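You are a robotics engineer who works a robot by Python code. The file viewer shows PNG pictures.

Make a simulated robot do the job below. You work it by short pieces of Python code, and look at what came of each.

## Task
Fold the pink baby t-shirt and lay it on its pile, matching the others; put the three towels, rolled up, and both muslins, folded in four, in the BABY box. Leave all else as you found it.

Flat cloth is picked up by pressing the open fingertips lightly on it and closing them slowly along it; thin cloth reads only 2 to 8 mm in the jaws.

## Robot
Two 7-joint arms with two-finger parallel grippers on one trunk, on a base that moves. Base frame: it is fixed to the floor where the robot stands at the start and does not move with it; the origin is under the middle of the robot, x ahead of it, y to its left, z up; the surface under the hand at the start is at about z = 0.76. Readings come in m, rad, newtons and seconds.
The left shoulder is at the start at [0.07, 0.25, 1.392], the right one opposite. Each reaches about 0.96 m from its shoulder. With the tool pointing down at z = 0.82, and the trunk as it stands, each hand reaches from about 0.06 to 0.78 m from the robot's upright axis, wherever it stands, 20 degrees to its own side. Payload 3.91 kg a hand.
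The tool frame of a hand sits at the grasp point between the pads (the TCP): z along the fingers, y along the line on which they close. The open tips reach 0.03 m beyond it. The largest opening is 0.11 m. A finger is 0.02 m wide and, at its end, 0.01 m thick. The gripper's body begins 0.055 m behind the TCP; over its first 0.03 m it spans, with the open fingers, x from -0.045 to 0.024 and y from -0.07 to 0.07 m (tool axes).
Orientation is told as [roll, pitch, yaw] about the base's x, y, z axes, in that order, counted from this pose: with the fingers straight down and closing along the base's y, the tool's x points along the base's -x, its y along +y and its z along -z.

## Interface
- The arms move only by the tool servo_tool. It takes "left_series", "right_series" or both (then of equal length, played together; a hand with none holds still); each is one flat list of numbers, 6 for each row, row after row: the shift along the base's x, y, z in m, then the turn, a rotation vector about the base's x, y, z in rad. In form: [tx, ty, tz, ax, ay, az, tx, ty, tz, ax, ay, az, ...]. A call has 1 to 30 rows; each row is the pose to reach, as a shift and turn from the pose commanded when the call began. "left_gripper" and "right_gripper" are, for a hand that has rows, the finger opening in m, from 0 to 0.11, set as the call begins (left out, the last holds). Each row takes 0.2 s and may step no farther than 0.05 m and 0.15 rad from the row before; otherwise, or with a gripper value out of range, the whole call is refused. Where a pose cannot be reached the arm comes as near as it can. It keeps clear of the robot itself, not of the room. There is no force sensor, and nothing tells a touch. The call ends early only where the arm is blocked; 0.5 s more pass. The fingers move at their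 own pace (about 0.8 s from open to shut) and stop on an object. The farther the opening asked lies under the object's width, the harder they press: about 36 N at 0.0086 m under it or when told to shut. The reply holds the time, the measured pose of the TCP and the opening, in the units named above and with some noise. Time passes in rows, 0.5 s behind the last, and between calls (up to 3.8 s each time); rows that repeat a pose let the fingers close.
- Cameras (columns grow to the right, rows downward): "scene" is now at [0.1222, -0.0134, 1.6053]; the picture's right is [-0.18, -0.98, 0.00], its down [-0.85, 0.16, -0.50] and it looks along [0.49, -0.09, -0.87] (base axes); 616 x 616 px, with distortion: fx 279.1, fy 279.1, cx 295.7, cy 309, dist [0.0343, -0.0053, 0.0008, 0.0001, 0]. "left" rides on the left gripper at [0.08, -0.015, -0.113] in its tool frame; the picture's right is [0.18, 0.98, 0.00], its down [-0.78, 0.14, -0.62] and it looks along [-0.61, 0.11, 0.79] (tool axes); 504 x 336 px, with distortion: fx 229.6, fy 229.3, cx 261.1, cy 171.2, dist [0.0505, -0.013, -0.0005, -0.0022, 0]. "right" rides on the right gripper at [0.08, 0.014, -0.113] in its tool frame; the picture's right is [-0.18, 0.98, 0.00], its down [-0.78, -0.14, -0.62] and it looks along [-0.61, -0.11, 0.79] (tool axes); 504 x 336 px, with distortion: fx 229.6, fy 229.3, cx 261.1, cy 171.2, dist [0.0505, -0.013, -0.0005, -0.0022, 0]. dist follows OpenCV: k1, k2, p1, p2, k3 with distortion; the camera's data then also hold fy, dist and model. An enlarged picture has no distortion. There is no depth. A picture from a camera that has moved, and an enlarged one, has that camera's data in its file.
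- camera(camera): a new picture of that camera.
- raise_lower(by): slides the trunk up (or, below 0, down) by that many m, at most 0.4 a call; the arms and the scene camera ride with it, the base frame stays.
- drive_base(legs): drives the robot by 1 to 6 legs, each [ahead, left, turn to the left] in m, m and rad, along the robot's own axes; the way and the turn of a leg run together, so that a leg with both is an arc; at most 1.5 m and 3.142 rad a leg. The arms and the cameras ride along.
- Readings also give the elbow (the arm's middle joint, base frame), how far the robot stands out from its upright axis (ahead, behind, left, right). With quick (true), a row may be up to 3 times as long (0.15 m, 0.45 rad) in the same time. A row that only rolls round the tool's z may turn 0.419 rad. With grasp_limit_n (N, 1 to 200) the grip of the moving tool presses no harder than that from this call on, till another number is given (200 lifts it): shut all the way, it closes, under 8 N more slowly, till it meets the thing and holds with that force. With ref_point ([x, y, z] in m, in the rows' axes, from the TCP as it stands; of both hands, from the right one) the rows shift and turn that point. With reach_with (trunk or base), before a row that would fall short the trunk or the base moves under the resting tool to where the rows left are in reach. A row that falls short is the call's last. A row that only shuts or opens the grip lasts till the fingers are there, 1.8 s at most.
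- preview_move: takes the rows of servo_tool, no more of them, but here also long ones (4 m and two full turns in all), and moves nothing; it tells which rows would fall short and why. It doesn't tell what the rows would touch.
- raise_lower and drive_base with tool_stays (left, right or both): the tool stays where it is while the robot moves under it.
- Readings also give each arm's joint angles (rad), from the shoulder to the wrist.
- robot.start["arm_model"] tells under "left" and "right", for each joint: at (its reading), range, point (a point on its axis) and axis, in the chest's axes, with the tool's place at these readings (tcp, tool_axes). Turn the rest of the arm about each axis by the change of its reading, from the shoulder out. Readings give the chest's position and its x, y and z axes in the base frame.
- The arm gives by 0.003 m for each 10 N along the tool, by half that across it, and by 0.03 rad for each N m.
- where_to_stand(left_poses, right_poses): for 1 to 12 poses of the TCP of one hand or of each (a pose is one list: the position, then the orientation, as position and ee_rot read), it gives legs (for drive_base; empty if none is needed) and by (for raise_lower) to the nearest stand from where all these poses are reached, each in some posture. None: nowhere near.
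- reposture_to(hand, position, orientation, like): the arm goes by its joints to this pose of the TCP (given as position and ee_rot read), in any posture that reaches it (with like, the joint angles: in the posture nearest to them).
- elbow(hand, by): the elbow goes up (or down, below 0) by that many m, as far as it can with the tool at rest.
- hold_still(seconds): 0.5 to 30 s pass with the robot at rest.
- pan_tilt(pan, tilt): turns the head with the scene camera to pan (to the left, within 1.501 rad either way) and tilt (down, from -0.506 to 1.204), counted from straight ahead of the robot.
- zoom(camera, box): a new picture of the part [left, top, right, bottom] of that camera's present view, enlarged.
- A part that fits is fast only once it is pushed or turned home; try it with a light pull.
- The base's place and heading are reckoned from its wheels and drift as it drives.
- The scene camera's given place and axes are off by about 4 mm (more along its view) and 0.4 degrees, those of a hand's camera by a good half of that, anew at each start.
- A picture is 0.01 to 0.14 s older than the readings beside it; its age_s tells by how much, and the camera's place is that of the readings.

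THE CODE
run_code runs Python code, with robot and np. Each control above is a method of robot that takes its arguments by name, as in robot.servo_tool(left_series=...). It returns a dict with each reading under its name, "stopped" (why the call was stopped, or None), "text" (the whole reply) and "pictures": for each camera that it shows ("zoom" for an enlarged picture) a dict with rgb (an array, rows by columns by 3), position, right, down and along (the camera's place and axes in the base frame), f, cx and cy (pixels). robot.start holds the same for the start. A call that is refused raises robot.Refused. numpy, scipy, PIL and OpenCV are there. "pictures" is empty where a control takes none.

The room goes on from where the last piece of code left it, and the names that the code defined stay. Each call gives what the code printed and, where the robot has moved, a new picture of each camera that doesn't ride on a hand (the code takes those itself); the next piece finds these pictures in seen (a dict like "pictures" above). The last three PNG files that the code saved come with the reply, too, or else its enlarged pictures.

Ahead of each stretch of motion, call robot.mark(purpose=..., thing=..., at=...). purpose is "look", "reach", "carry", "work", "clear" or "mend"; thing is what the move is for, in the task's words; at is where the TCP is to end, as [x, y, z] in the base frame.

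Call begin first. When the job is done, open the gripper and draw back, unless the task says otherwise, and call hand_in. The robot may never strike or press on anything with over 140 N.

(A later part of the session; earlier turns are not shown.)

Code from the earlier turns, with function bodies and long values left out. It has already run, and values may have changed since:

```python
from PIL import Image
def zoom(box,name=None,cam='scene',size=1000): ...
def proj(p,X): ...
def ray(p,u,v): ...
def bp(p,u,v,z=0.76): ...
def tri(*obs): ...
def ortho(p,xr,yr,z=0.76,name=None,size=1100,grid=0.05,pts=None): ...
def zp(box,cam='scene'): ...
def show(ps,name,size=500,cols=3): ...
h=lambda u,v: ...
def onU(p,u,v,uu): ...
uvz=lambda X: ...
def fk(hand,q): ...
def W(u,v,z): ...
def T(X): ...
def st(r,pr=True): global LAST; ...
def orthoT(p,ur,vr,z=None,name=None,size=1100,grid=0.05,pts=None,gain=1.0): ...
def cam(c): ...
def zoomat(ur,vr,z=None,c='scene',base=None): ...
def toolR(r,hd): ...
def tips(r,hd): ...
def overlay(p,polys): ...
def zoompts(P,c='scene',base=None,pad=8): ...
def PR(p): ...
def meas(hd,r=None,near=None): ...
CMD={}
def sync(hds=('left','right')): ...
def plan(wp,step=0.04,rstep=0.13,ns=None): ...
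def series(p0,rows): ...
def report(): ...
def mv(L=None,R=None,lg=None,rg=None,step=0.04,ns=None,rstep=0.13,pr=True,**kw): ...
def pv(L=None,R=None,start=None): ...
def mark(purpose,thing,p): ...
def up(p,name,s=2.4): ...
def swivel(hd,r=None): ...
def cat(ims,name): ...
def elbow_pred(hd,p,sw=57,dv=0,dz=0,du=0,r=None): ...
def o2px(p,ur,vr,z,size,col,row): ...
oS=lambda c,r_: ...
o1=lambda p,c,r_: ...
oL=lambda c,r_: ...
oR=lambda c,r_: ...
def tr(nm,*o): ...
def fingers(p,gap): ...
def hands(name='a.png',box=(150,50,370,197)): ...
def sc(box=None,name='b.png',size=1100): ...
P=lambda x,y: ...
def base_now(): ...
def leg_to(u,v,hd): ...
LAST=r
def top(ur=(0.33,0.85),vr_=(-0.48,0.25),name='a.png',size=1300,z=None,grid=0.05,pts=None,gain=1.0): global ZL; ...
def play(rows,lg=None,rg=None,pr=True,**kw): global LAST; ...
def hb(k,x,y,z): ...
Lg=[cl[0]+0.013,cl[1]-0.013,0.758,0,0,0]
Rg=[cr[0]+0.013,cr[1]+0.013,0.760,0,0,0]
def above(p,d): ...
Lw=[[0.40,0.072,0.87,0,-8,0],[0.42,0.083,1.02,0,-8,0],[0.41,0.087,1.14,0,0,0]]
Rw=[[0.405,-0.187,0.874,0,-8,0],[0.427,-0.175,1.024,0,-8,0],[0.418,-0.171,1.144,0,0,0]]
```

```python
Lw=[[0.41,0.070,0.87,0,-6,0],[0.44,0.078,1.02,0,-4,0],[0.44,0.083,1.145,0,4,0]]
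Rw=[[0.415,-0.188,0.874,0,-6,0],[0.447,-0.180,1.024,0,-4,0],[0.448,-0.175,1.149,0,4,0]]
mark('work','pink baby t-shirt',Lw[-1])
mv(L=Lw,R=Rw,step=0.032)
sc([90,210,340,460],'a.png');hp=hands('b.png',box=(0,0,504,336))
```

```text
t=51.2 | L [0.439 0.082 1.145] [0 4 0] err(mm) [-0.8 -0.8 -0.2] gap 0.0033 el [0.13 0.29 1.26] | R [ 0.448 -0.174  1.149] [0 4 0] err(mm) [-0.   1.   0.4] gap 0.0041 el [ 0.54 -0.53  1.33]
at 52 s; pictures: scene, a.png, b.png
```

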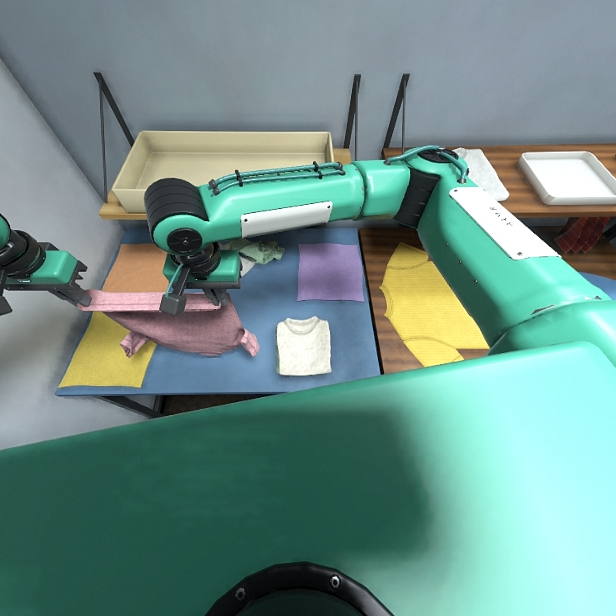

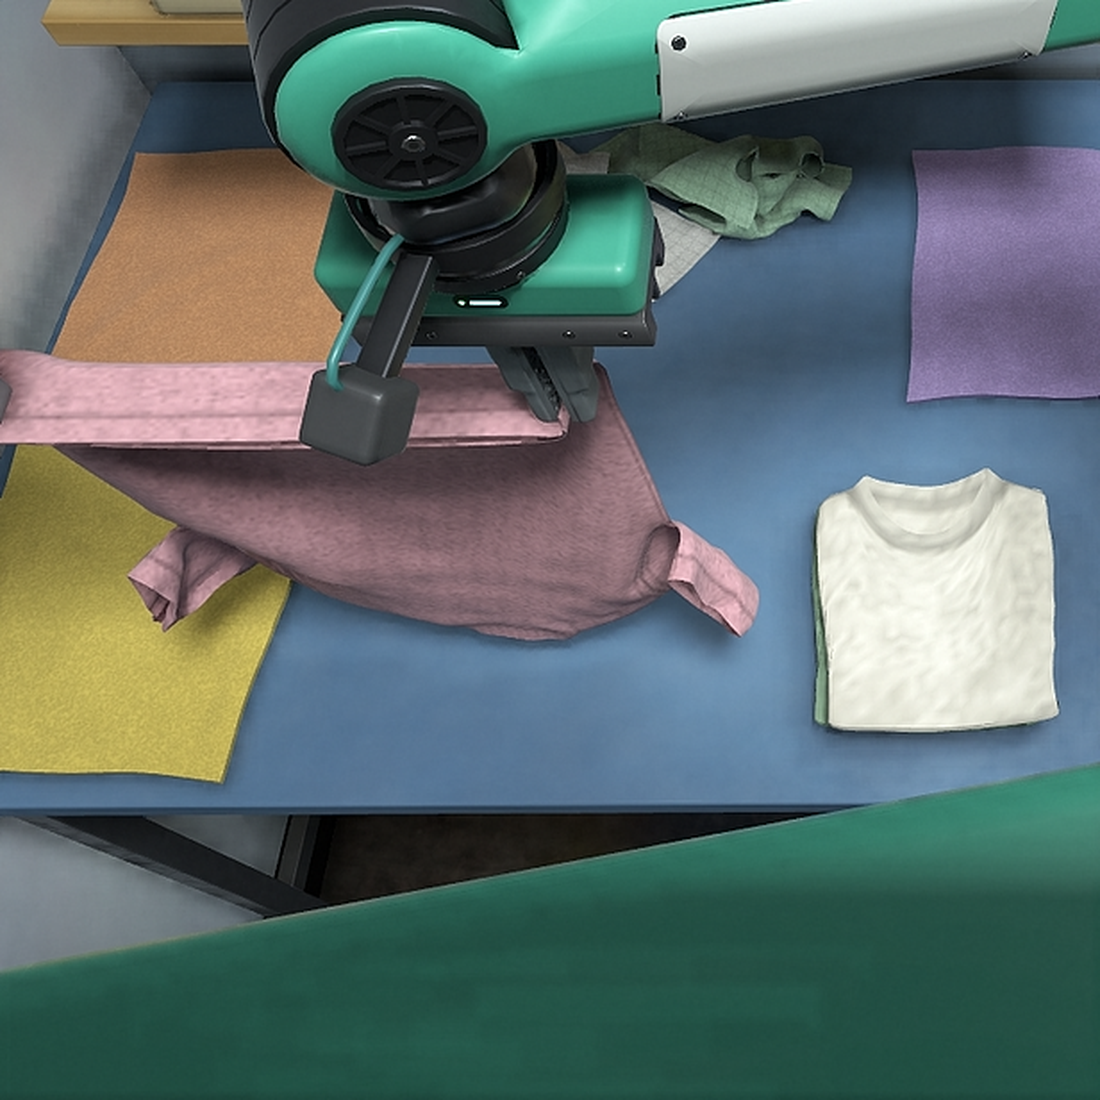

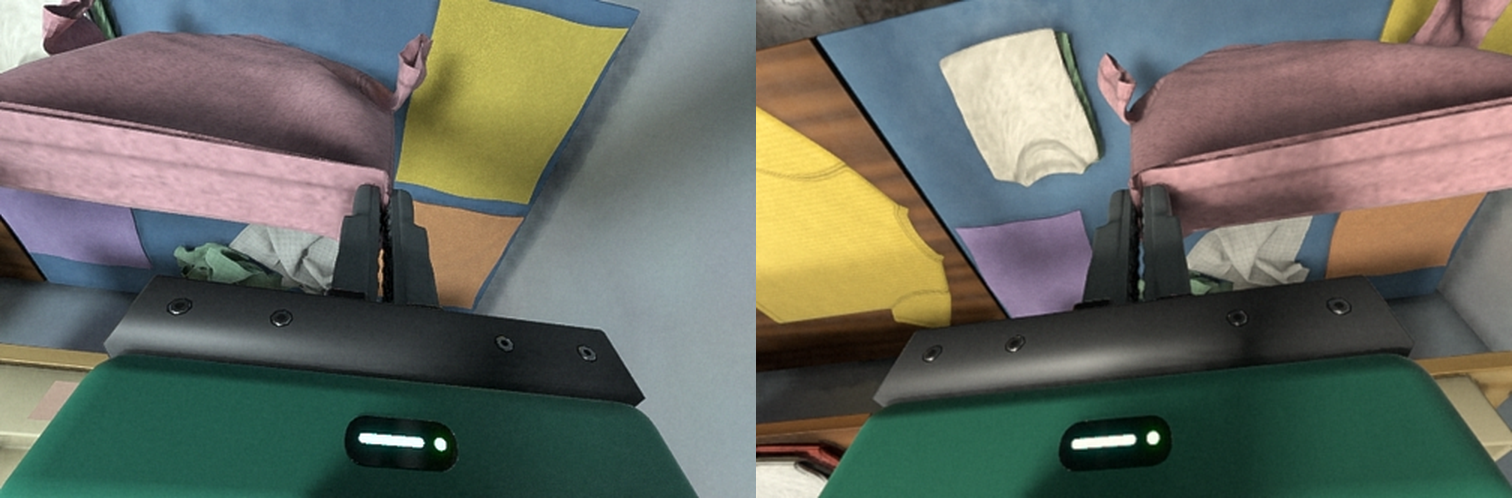

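```python
vl,vr=0.085,-0.173
pa=[(0.365,1.10,-3),(0.375,1.06,-6),(0.45,1.0,-8),(0.55,0.92,-5),(0.65,0.845,2),(0.705,0.805,6)]
Lw=[[u,vl,z,0,t,0] for u,z,t in pa];Rw=[[u+0.008,vr,z+0.004,0,t,0] for u,z,t in pa]
print([elbow_pred('left',w,70)[0] for w in Lw[:2]],elbow_pred('left',Lw[-1]),elbow_pred('right',Rw[-1]))
t=pv(L=Lw,R=Rw)
mark('work','pink baby t-shirt',Lw[-1])
if 'every' in t: mv(L=Lw,R=Rw,step=[0.022,0.014,0.028,0.03,0.028,0.018])
top();hp=hands('b.png',box=(0,0,504,336))
```

```text
[array([0.081, 0.292, 1.234]), array([0.091, 0.284, 1.217])] (array([0.335, 0.083, 1.151]), np.float64(0.744), np.float64(1.11)) (array([ 0.447, -0.409,  1.174]), np.float64(0.763), np.float64(1.08))
every row is in reach
t=60.1 | L [0.705 0.084 0.805] [0 6 0] err(mm) [ 0.3 -1.  -0.4] gap 0.0033 el [0.33 0.09 1.15] | R [ 0.714 -0.171  0.808] [0 6 0] err(mm) [ 1.1  1.7 -0.9] gap 0.0041 el [ 0.46 -0.42  1.19]
at 60 s; pictures: scene, a.png, b.png
```

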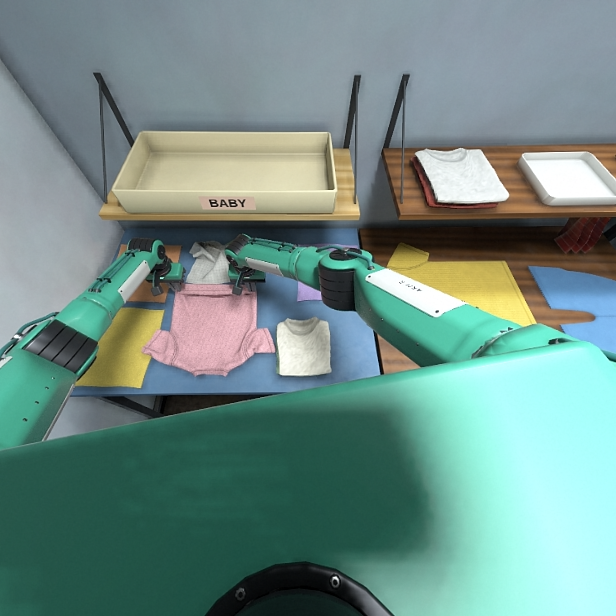

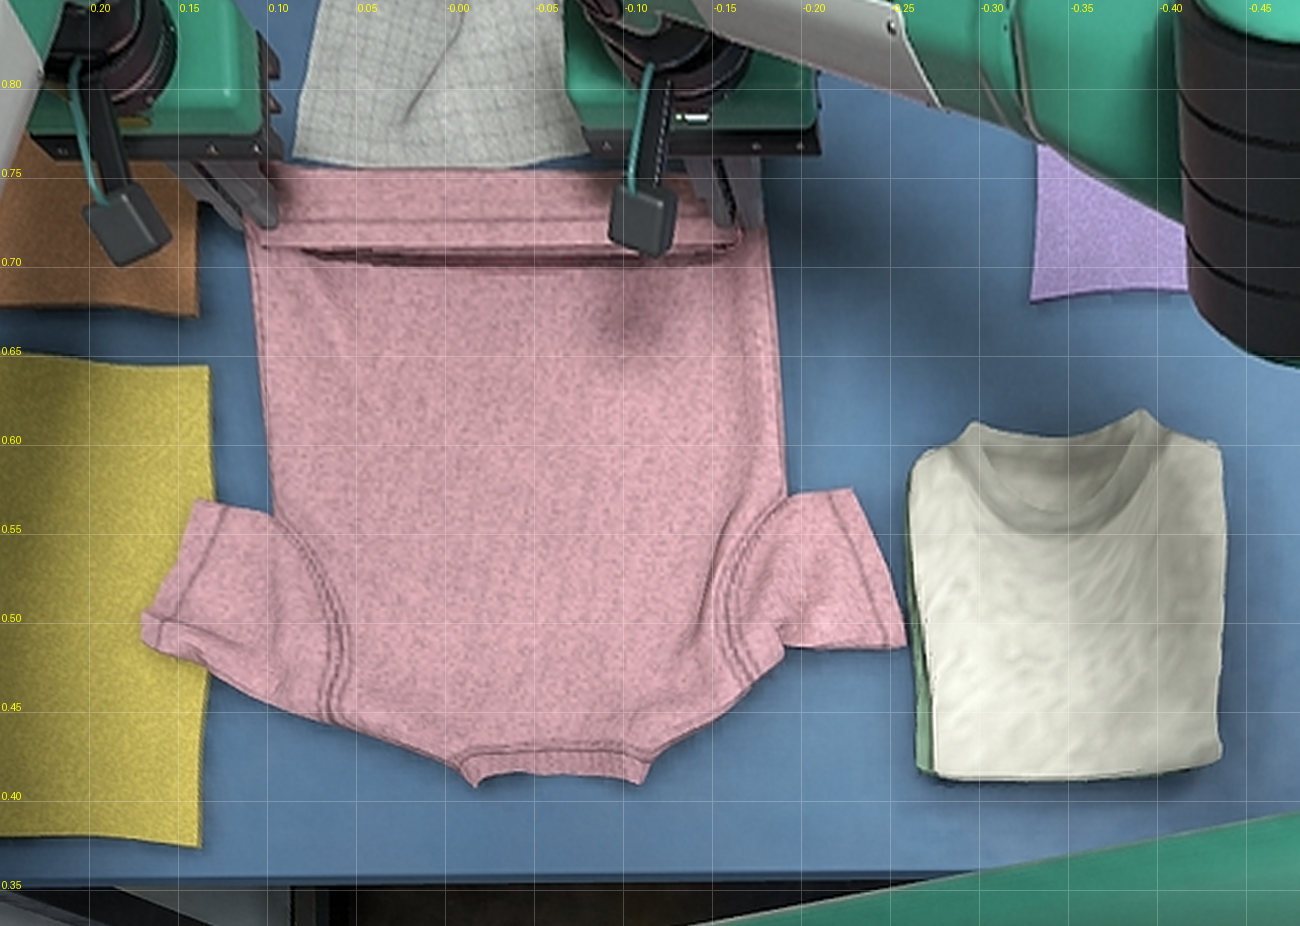

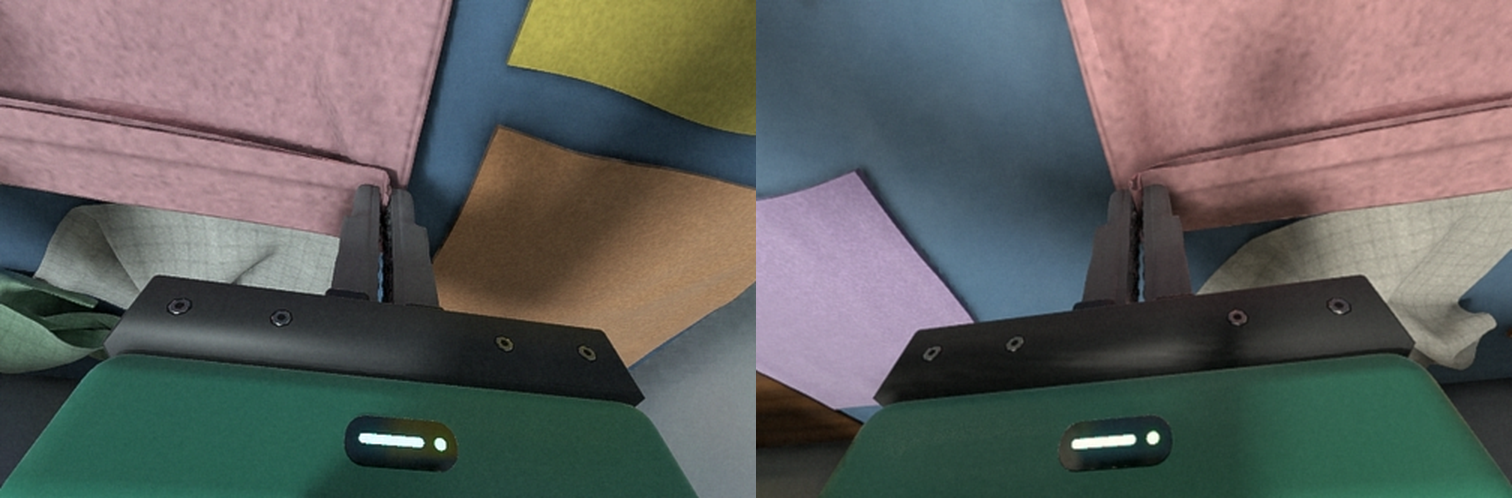

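```python
mark('clear','pink baby t-shirt',[0.62,0.06,0.88])
Lc,Rc=list(CMD['left']),list(CMD['right'])
L1_=[0.712,0.088,0.812,0,8,0];R1_=[0.72,-0.178,0.815,0,9,0]
mv(L=[L1_,[0.715,0.112,0.84,0,16,0],[0.62,0.09,0.88,0,20,0]],R=[R1_,[0.725,-0.205,0.843,0,17,0],[0.735,-0.22,0.85,0,25,0]],lg=0.04,rg=0.04,ns=[2,None,None],step=0.035)
top();hp=hands('b.png',box=(0,0,504,336))
```

```text
t=62.8 | L [0.619 0.09  0.88 ] [ 0 20  0] err(mm) [-0.6 -0.2  0.1] gap 0.0403 el [0.19 0.2  1.15] | R [ 0.735 -0.22   0.851] [ 0 25  0] err(mm) [0.4 0.1 0.8] gap 0.0400 el [ 0.51 -0.53  1.22]
at 63 s; pictures: scene, a.png, b.png
```

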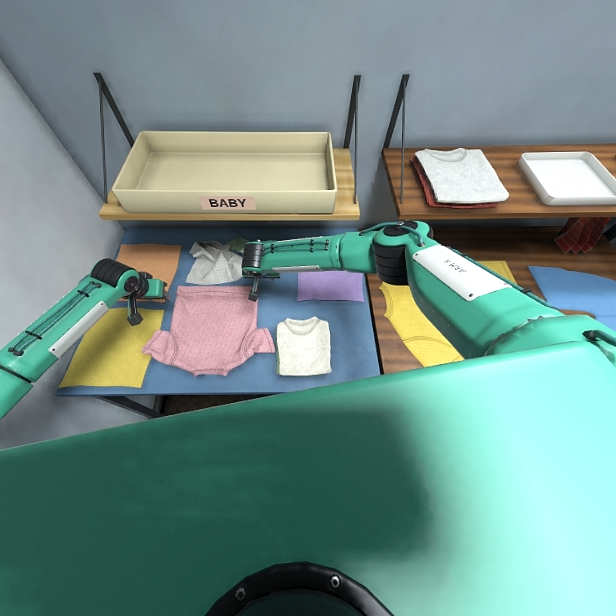

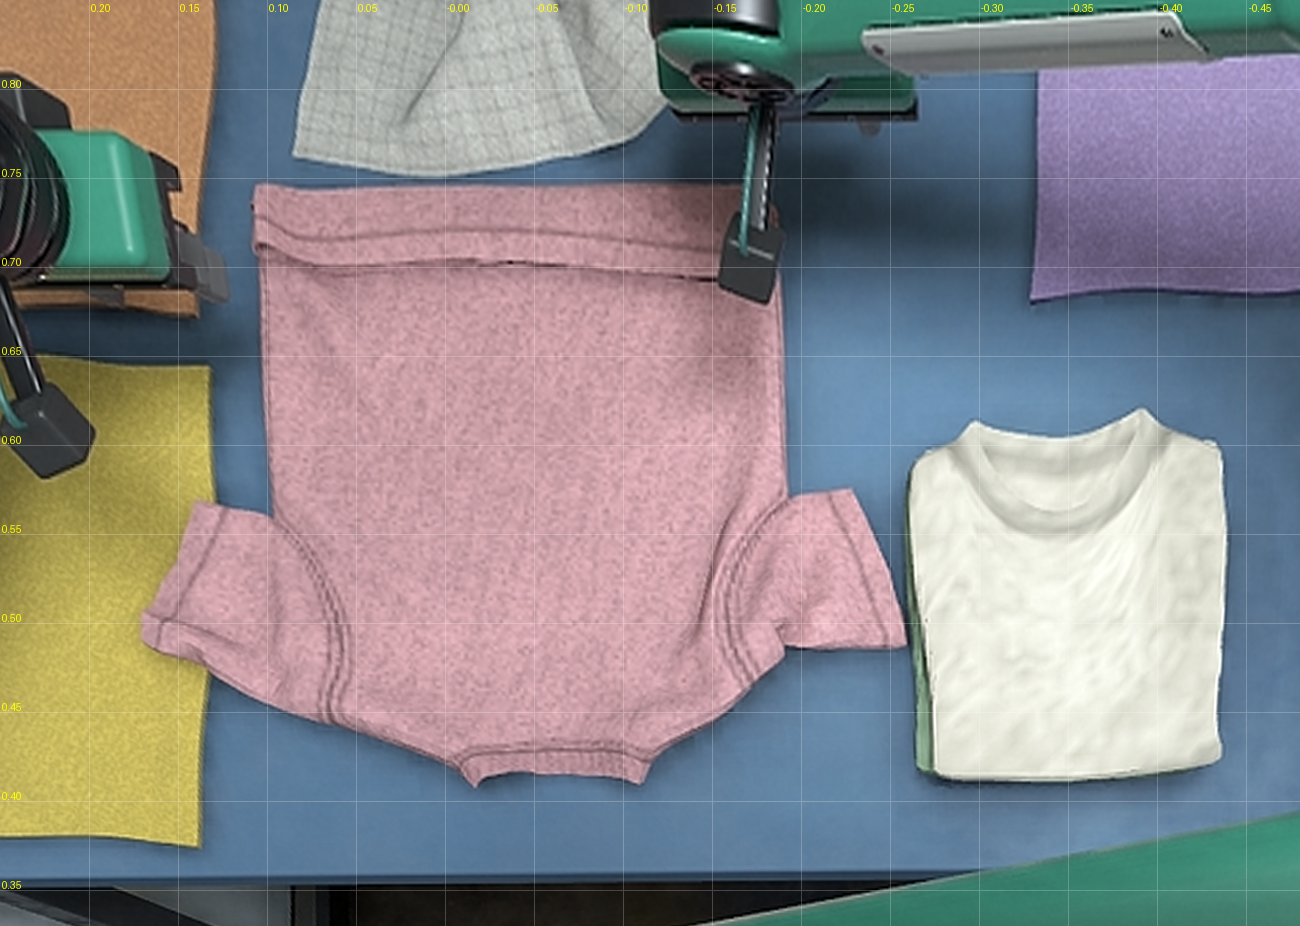

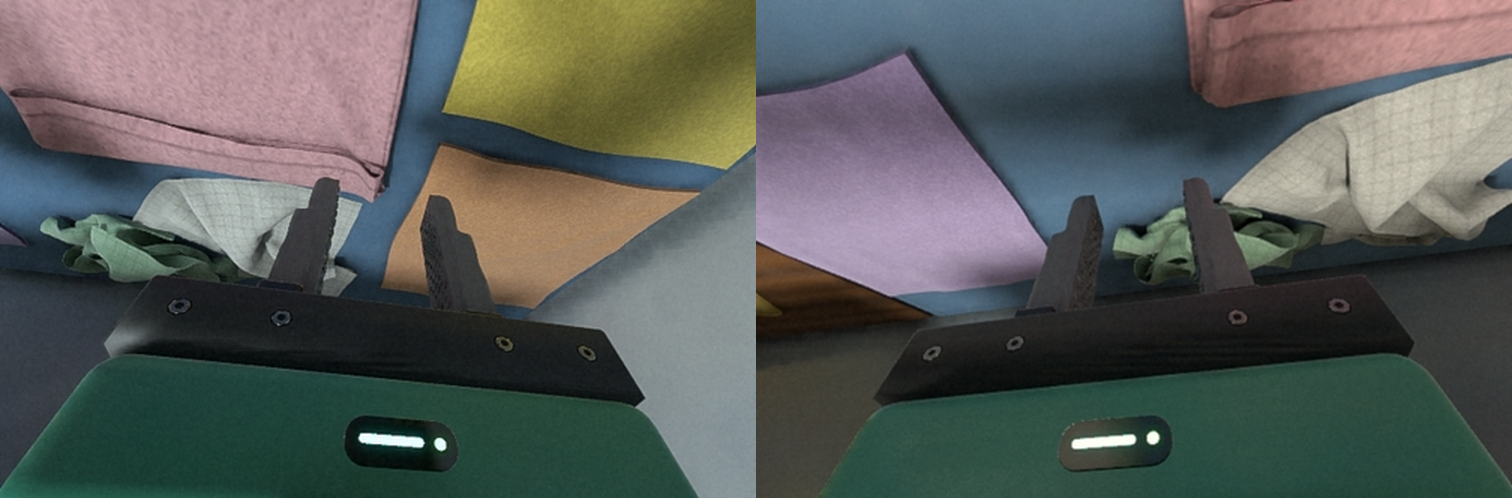

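```python
a=zp([170,70,290,150],'left');b=zp([270,0,400,86],'right');c=zp([0,40,150,140],'left')
cat([Image.fromarray(p['rgb']).resize((756,498),Image.LANCZOS) for p in(a,b)],'a.png')
Image.fromarray(c['rgb']).resize((1008,664),Image.LANCZOS).save('c.png')
top((0.66,0.78),(-0.21,0.13),name='b.png',size=1500,grid=0.025,z=0.762)
```

```text
at 63 s; pictures: a.png, c.png, b.png
```

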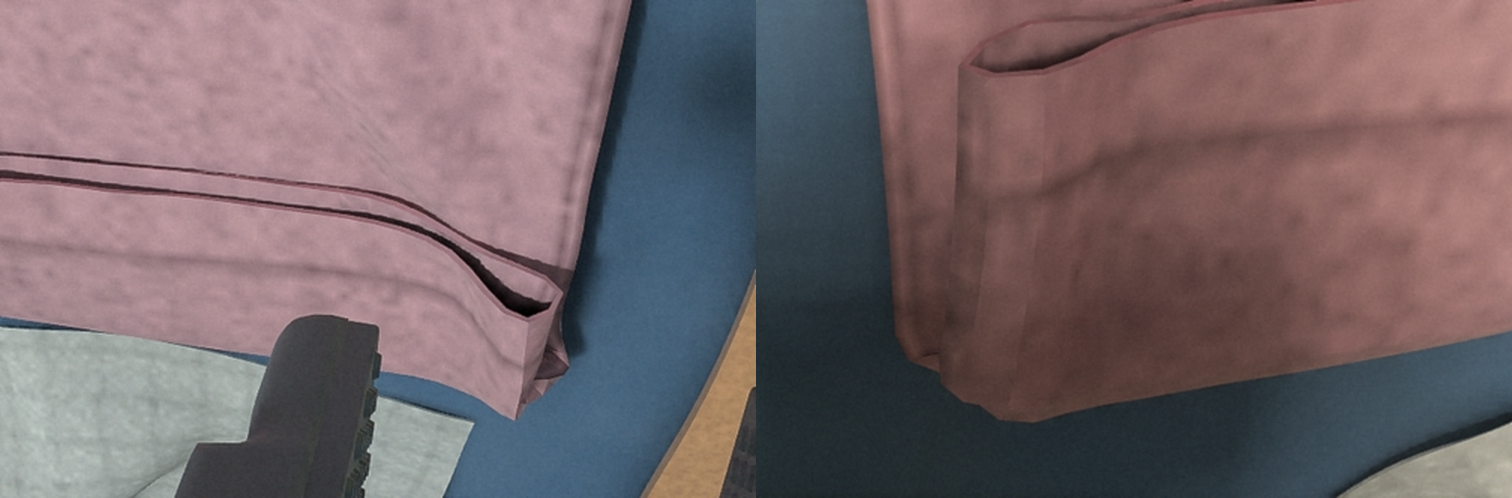

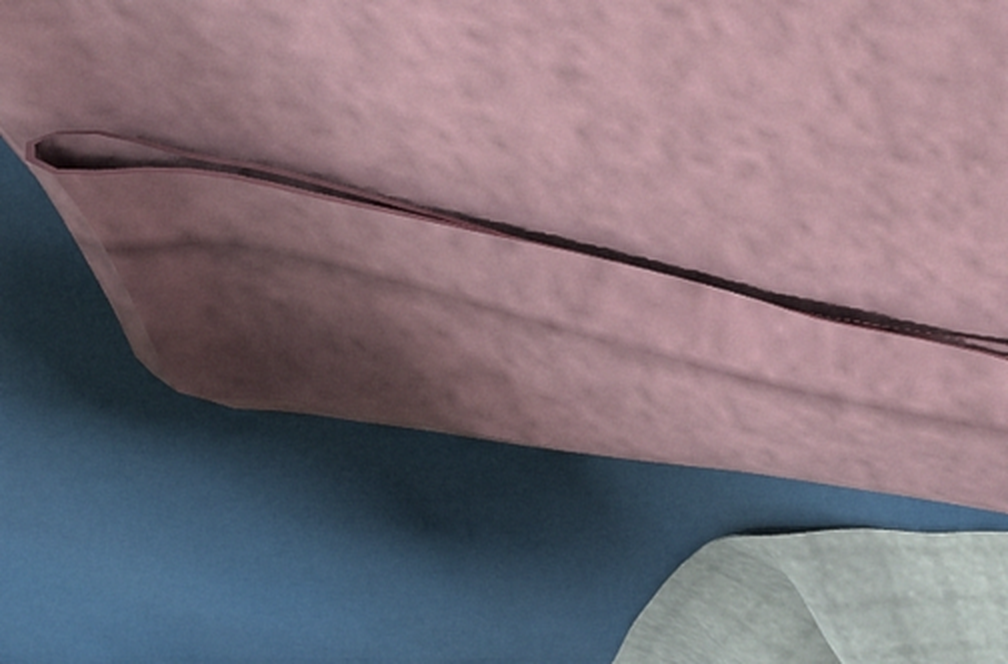

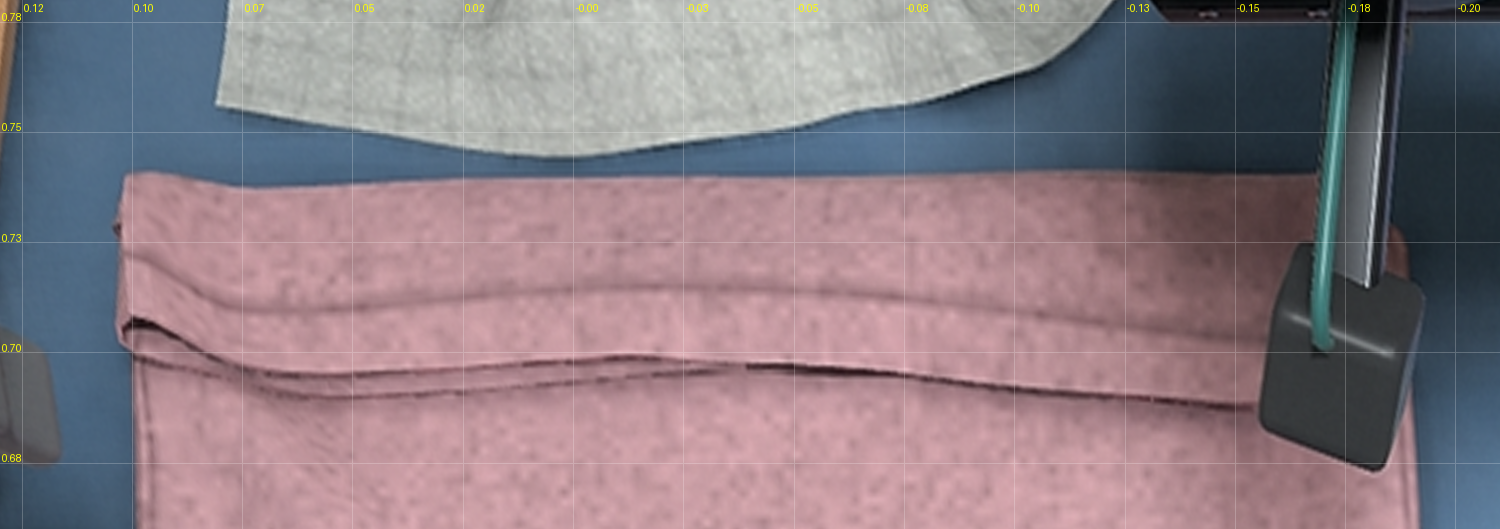

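```python
mark('mend','pink baby t-shirt',[0.675,0.058,0.768,0,20,0])
r=robot.raise_lower(by=-0.2,tool_stays='both');LAST=r;print(r['stopped']);report();sync()
Lw=[[0.65,0.064,0.81,0,20,0],[0.678,0.060,0.768,0,20,0]];Rw=[[0.67,-0.155,0.815,0,20,0],[0.678,-0.134,0.772,0,20,0]]
Le=[[0.74,0.060,0.768,0,21,0],[0.80,0.060,0.769,0,24,0]];Re=[[0.74,-0.134,0.772,0,21,0],[0.805,-0.134,0.773,0,24,0]]
t=pv(L=Lw+Le,R=Rw+Re)
print(elbow_pred('left',Le[-1]),elbow_pred('right',Re[-1]),elbow_pred('left',Lw[0],70))
if 'every' in t: mv(L=Lw,R=Rw,lg=0.06,rg=0.06,step=[0.03,0.015])
hp=hands('b.png')
```

```text
None
t=66.4 | L [0.62 0.09 0.88] [ 0 20  0] err(mm) [-0.5  0.3  0.2] gap 0.0403 el [0.21 0.24 1.01] | R [ 0.735 -0.22   0.851] [ 0 25  0] err(mm) [0.  0.3 1.4] gap 0.0400 el [ 0.55 -0.57  1.12] 
every row is in reach
(array([0.346, 0.117, 0.995]), np.float64(0.705), np.float64(1.08)) (array([ 0.482, -0.415,  1.029]), np.float64(0.747), np.float64(1.16)) (array([0.243, 0.228, 1.013]), np.float64(0.566), np.float64(1.27))
t=68.5 | L [0.677 0.059 0.768] [ 0 20  0] err(mm) [-0.5 -0.6 -0.2] gap 0.0603 el [0.25 0.19 0.97] | R [ 0.677 -0.134  0.772] [ 0 20  0] err(mm) [-1.  -0.1 -0.2] gap 0.0599 el [ 0.52 -0.49  1.07]
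at 68 s; pictures: scene, b.png
```

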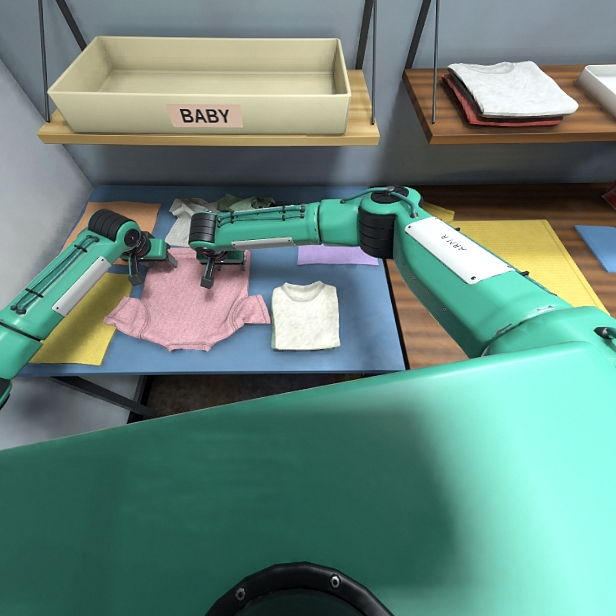

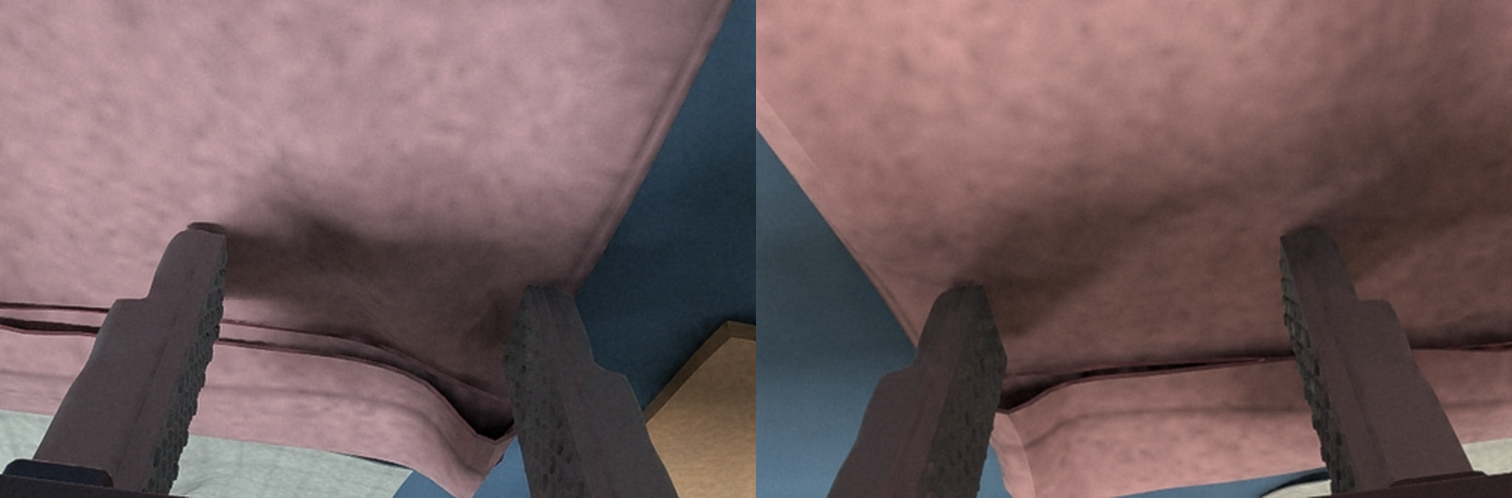

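```python
mark('mend','pink baby t-shirt',Le[-1])
mv(L=[[0.745,0.060,0.7685,0,21,0]],R=[[0.745,-0.134,0.7725,0,21,0]],step=0.015)
top();hp=hands('b.png',box=(100,20,400,220))
```

```text
t=70.7 | L [0.745 0.06  0.769] [ 0 21  0] err(mm) [-0.3 -0.3  0.3] gap 0.0603 el [0.3  0.15 0.98] | R [ 0.746 -0.135  0.771] [ 0 21  0] err(mm) [ 0.8 -0.6 -1. ] gap 0.0599 el [ 0.52 -0.46  1.08]
at 71 s; pictures: scene, a.png, b.png
```

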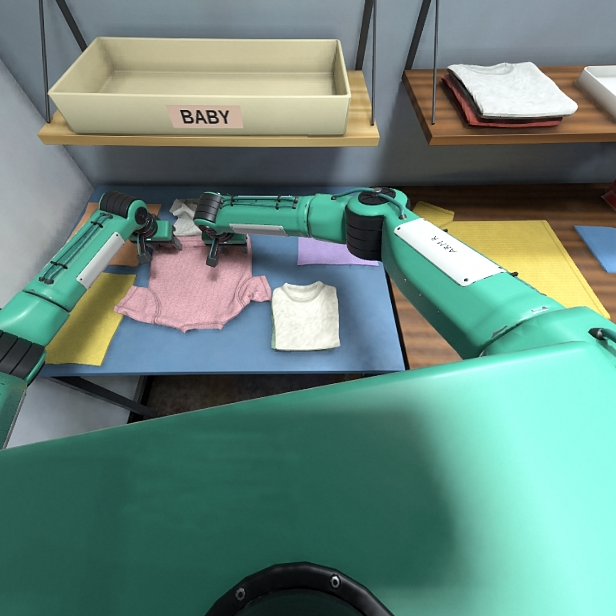

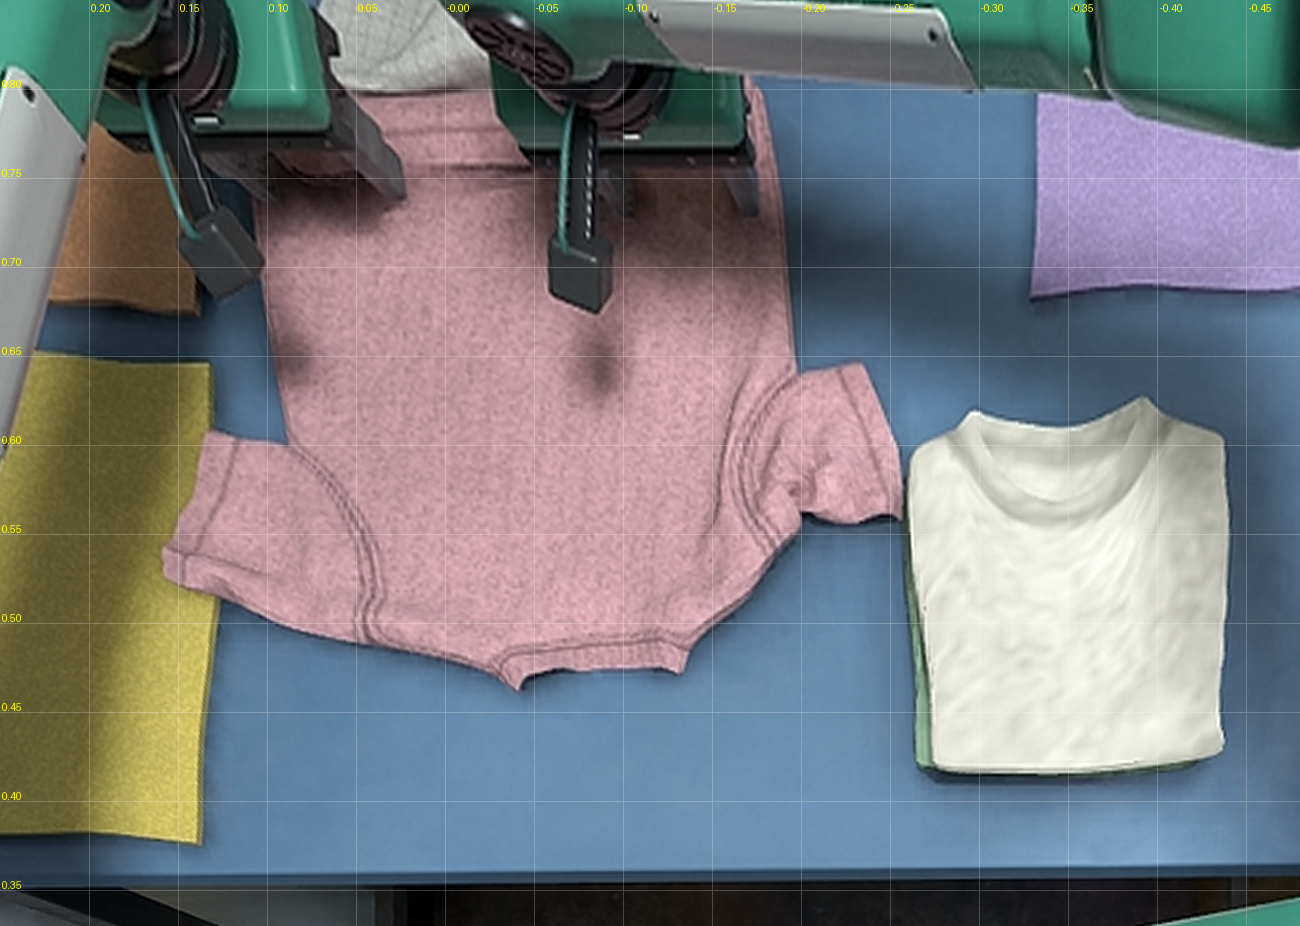

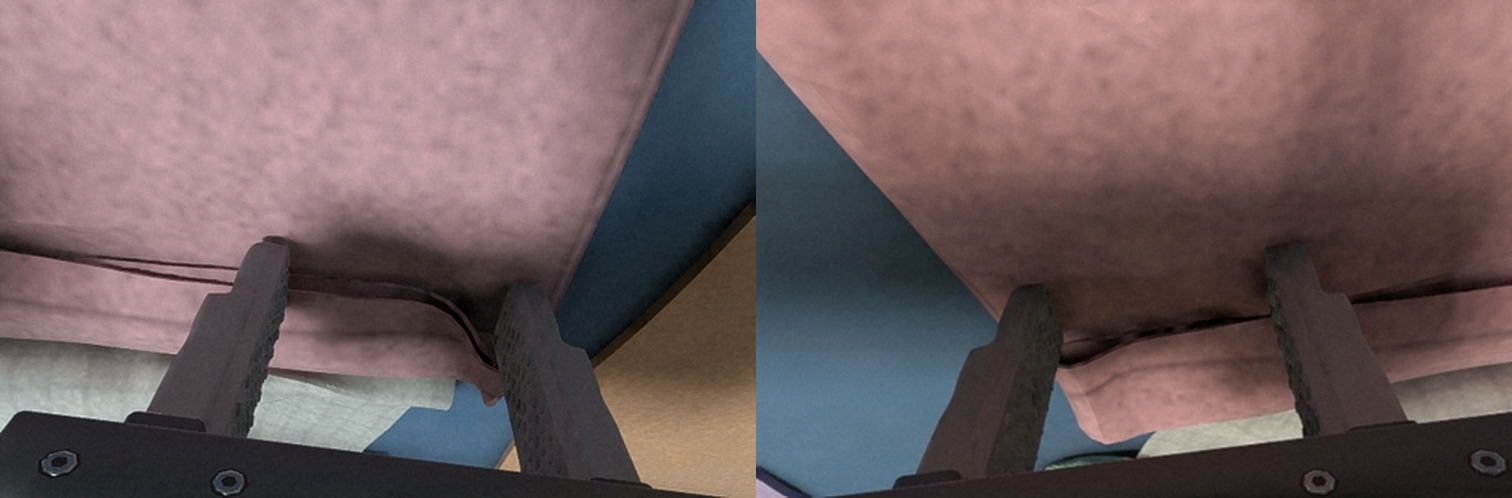

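```python
Lw=[[0.725,0.062,0.795,0,21,0],[0.60,0.02,0.82,0,20,0],[0.525,-0.068,0.79,0,20,0],[0.52,-0.075,0.7625,0,20,0]]
Rw=[[0.735,-0.134,0.79,0,21,0],[0.733,-0.11,0.797,0,21,0],[0.738,-0.045,0.785,0,21,0],[0.745,-0.04,0.7725,0,21,0]]
t=pv(L=Lw,R=Rw)
mark('mend','pink baby t-shirt',Lw[-1])
if 'every' in t: mv(L=Lw,R=Rw,lg=0.11,rg=0.11,step=[0.02,0.04,0.035,0.012])
top();hp=hands('b.png',box=(60,20,440,270))
```

```text
right hand would fall short: row 4 (row 4: joint 2 at its end (1 is at the shoulder); short by 0.006 m and 0.0 rad; the last pose is in reach with the trunk moved by -0.05 m; with reach_with the robot looks for a place from which the rows are in reach)
at 71 s; pictures: scene, a.png, b.png
```

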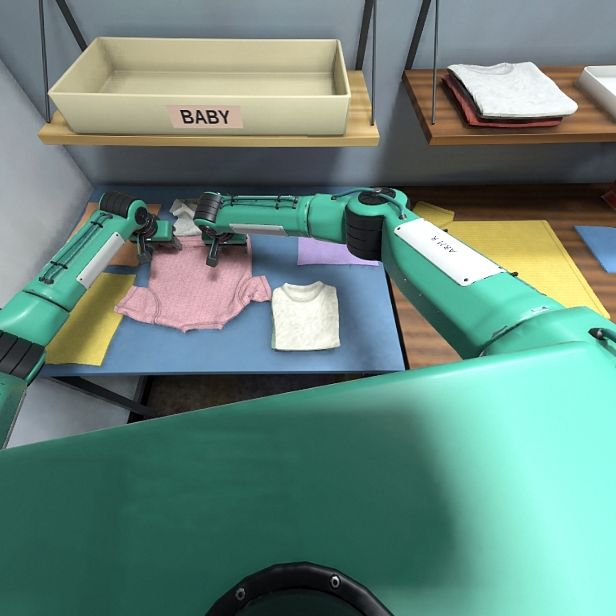

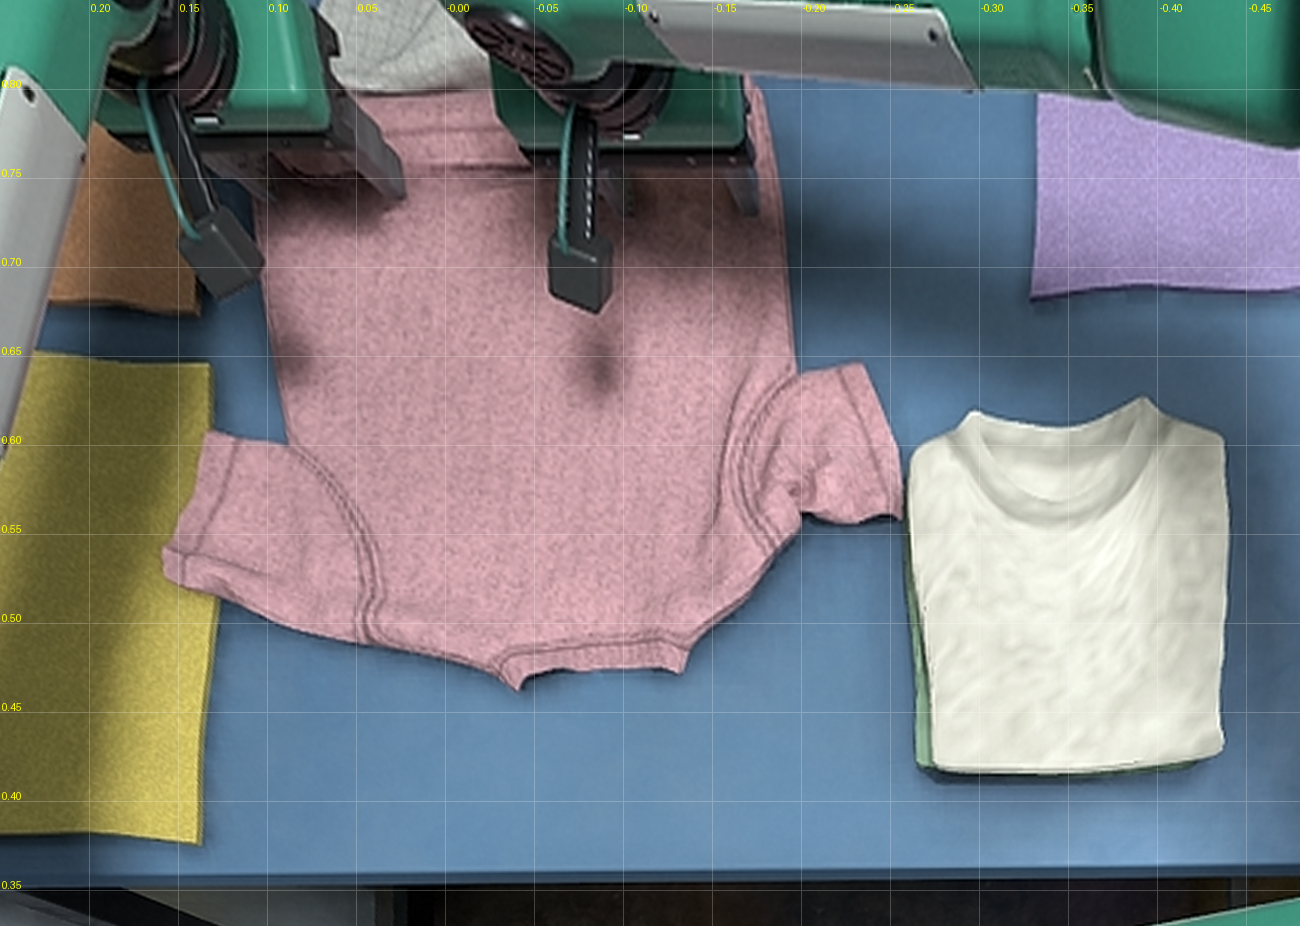

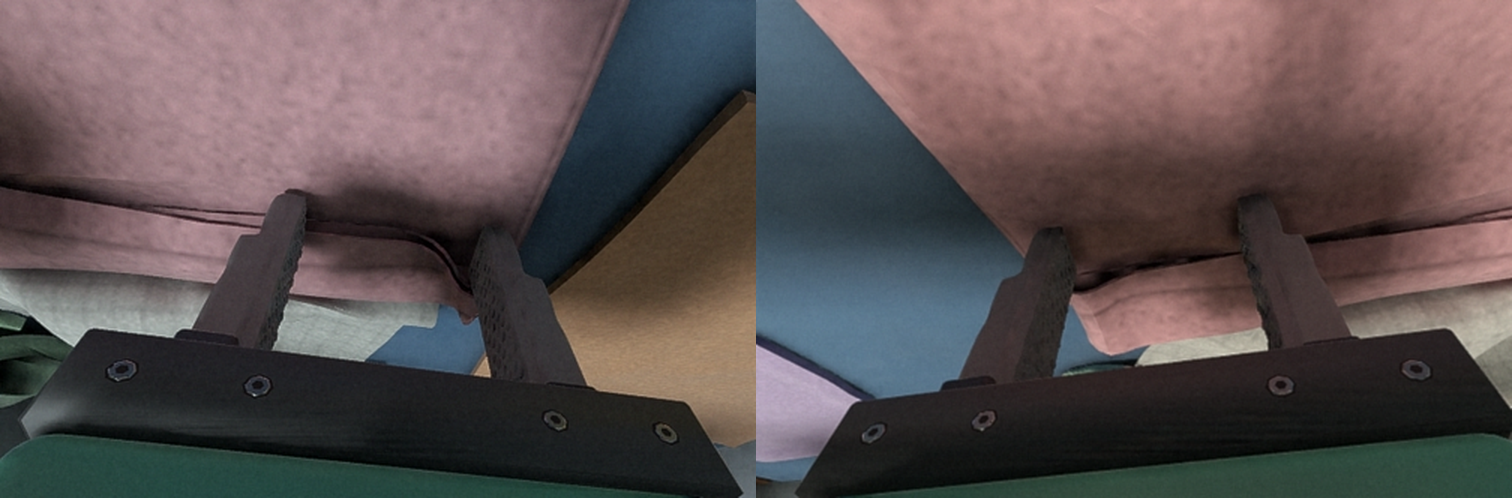

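```python
mark('mend','pink baby t-shirt',Lw[-1])
for w in Lw+[[0.415,-0.06,0.76,0,20,0]]:print(elbow_pred('left',w,62,dv=0.07)[0],end=' ')
r=robot.drive_base(legs=[leg_to(0.045,-0.268,0.19)],tool_stays='both');LAST=r;print(r['stopped'],base_now());report();sync()
t=pv(L=Lw,R=Rw)
if 'every' in t: mv(L=Lw,R=Rw,lg=0.11,rg=0.11,step=[0.02,0.04,0.035,0.012])
top();hp=hands('b.png',box=(60,20,440,270))
```

```text
[0.314 0.224 0.989] [0.252 0.264 0.971] [0.255 0.243 0.95 ] [0.249 0.238 0.941] [0.182 0.273 0.935] None (np.float64(0.044400541100008774), np.float64(-0.26997639146789565), 0.184)
t=72.9 | L [0.744 0.058 0.769] [ 0 21  0] err(mm) [-0.7 -1.6  0.2] gap 0.0603 el [0.32 0.2  0.97] | R [ 0.745 -0.136  0.771] [ 0 21  0] err(mm) [ 0.1 -1.6 -1. ] gap 0.0599 el [ 0.54 -0.47  1.08] 
every row is in reach
t=75.9 | L [ 0.52  -0.075  0.765] [ 0 20  0] err(mm) [-0.1  0.1  2.9] gap 0.1095 el [0.23 0.22 0.91] | R [ 0.744 -0.04   0.773] [ 0 21  0] err(mm) [-0.9 -0.   0.2] gap 0.1099 el [ 0.52 -0.37  1.08]
at 76 s; pictures: scene, a.png, b.png
```

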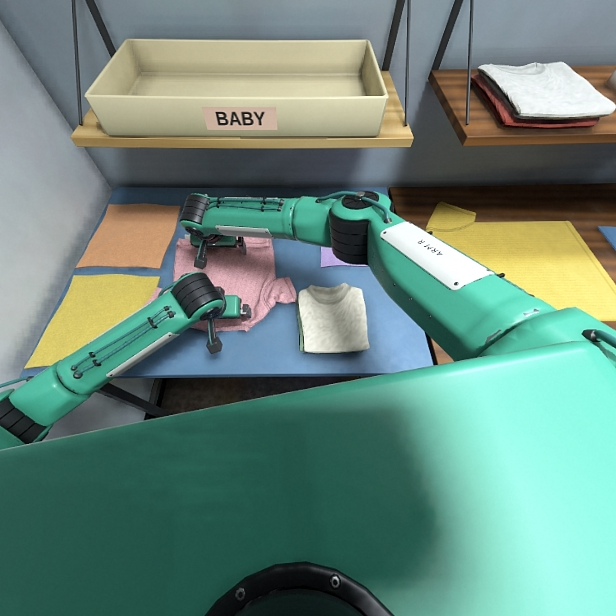

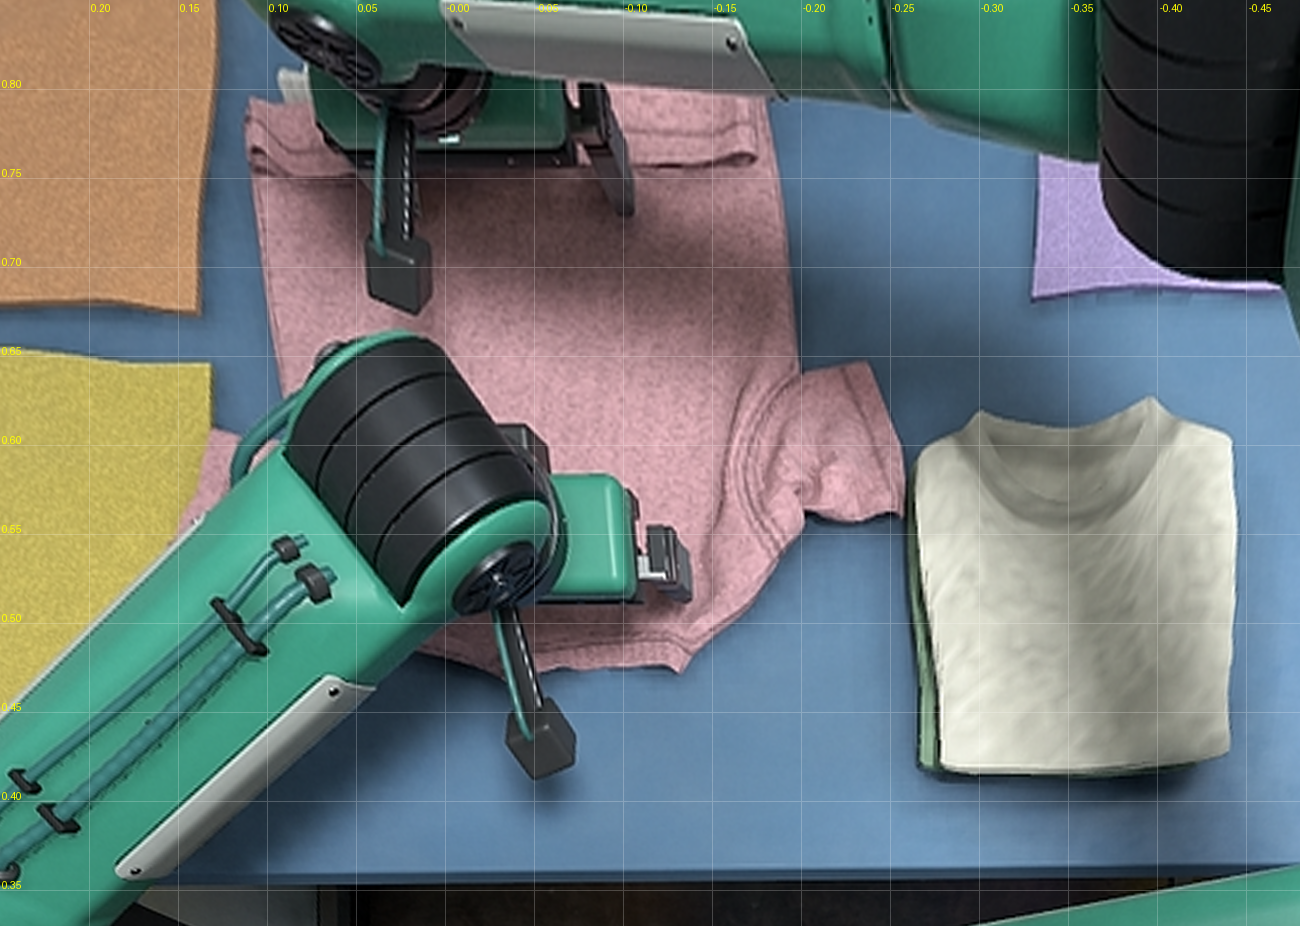

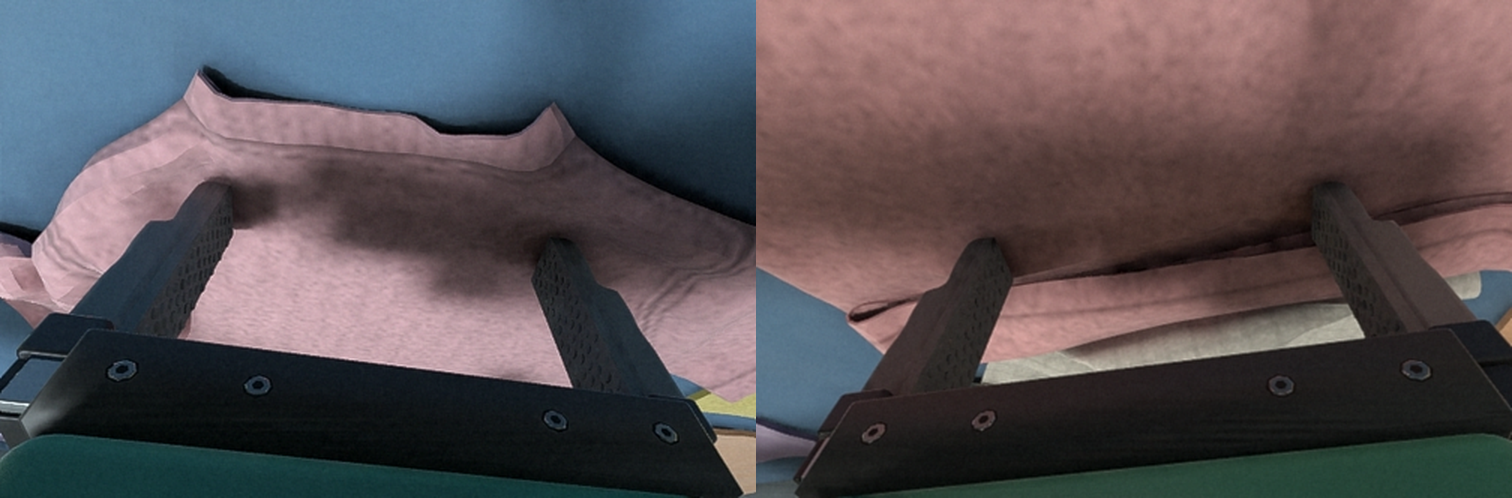

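```python
Lw=[[0.42,-0.062,0.7625,0,20,0]];Rw=[[0.762,-0.04,0.7725,0,21,0]]
t=pv(L=Lw,R=Rw)
mark('mend','pink baby t-shirt',Lw[-1])
if 'every' in t: mv(L=Lw,R=Rw,step=0.013)
top();hp=hands('b.png',box=(60,20,440,270))
```

```text
every row is in reach
t=77.9 | L [ 0.422 -0.062  0.766] [ 0 21  0] err(mm) [ 1.6 -0.2  3.3] gap 0.1095 el [0.16 0.26 0.91] | R [ 0.761 -0.039  0.773] [ 0 21  0] err(mm) [-0.6  0.8  0.1] gap 0.1099 el [ 0.51 -0.36  1.08]
at 78 s; pictures: scene, a.png, b.png
```

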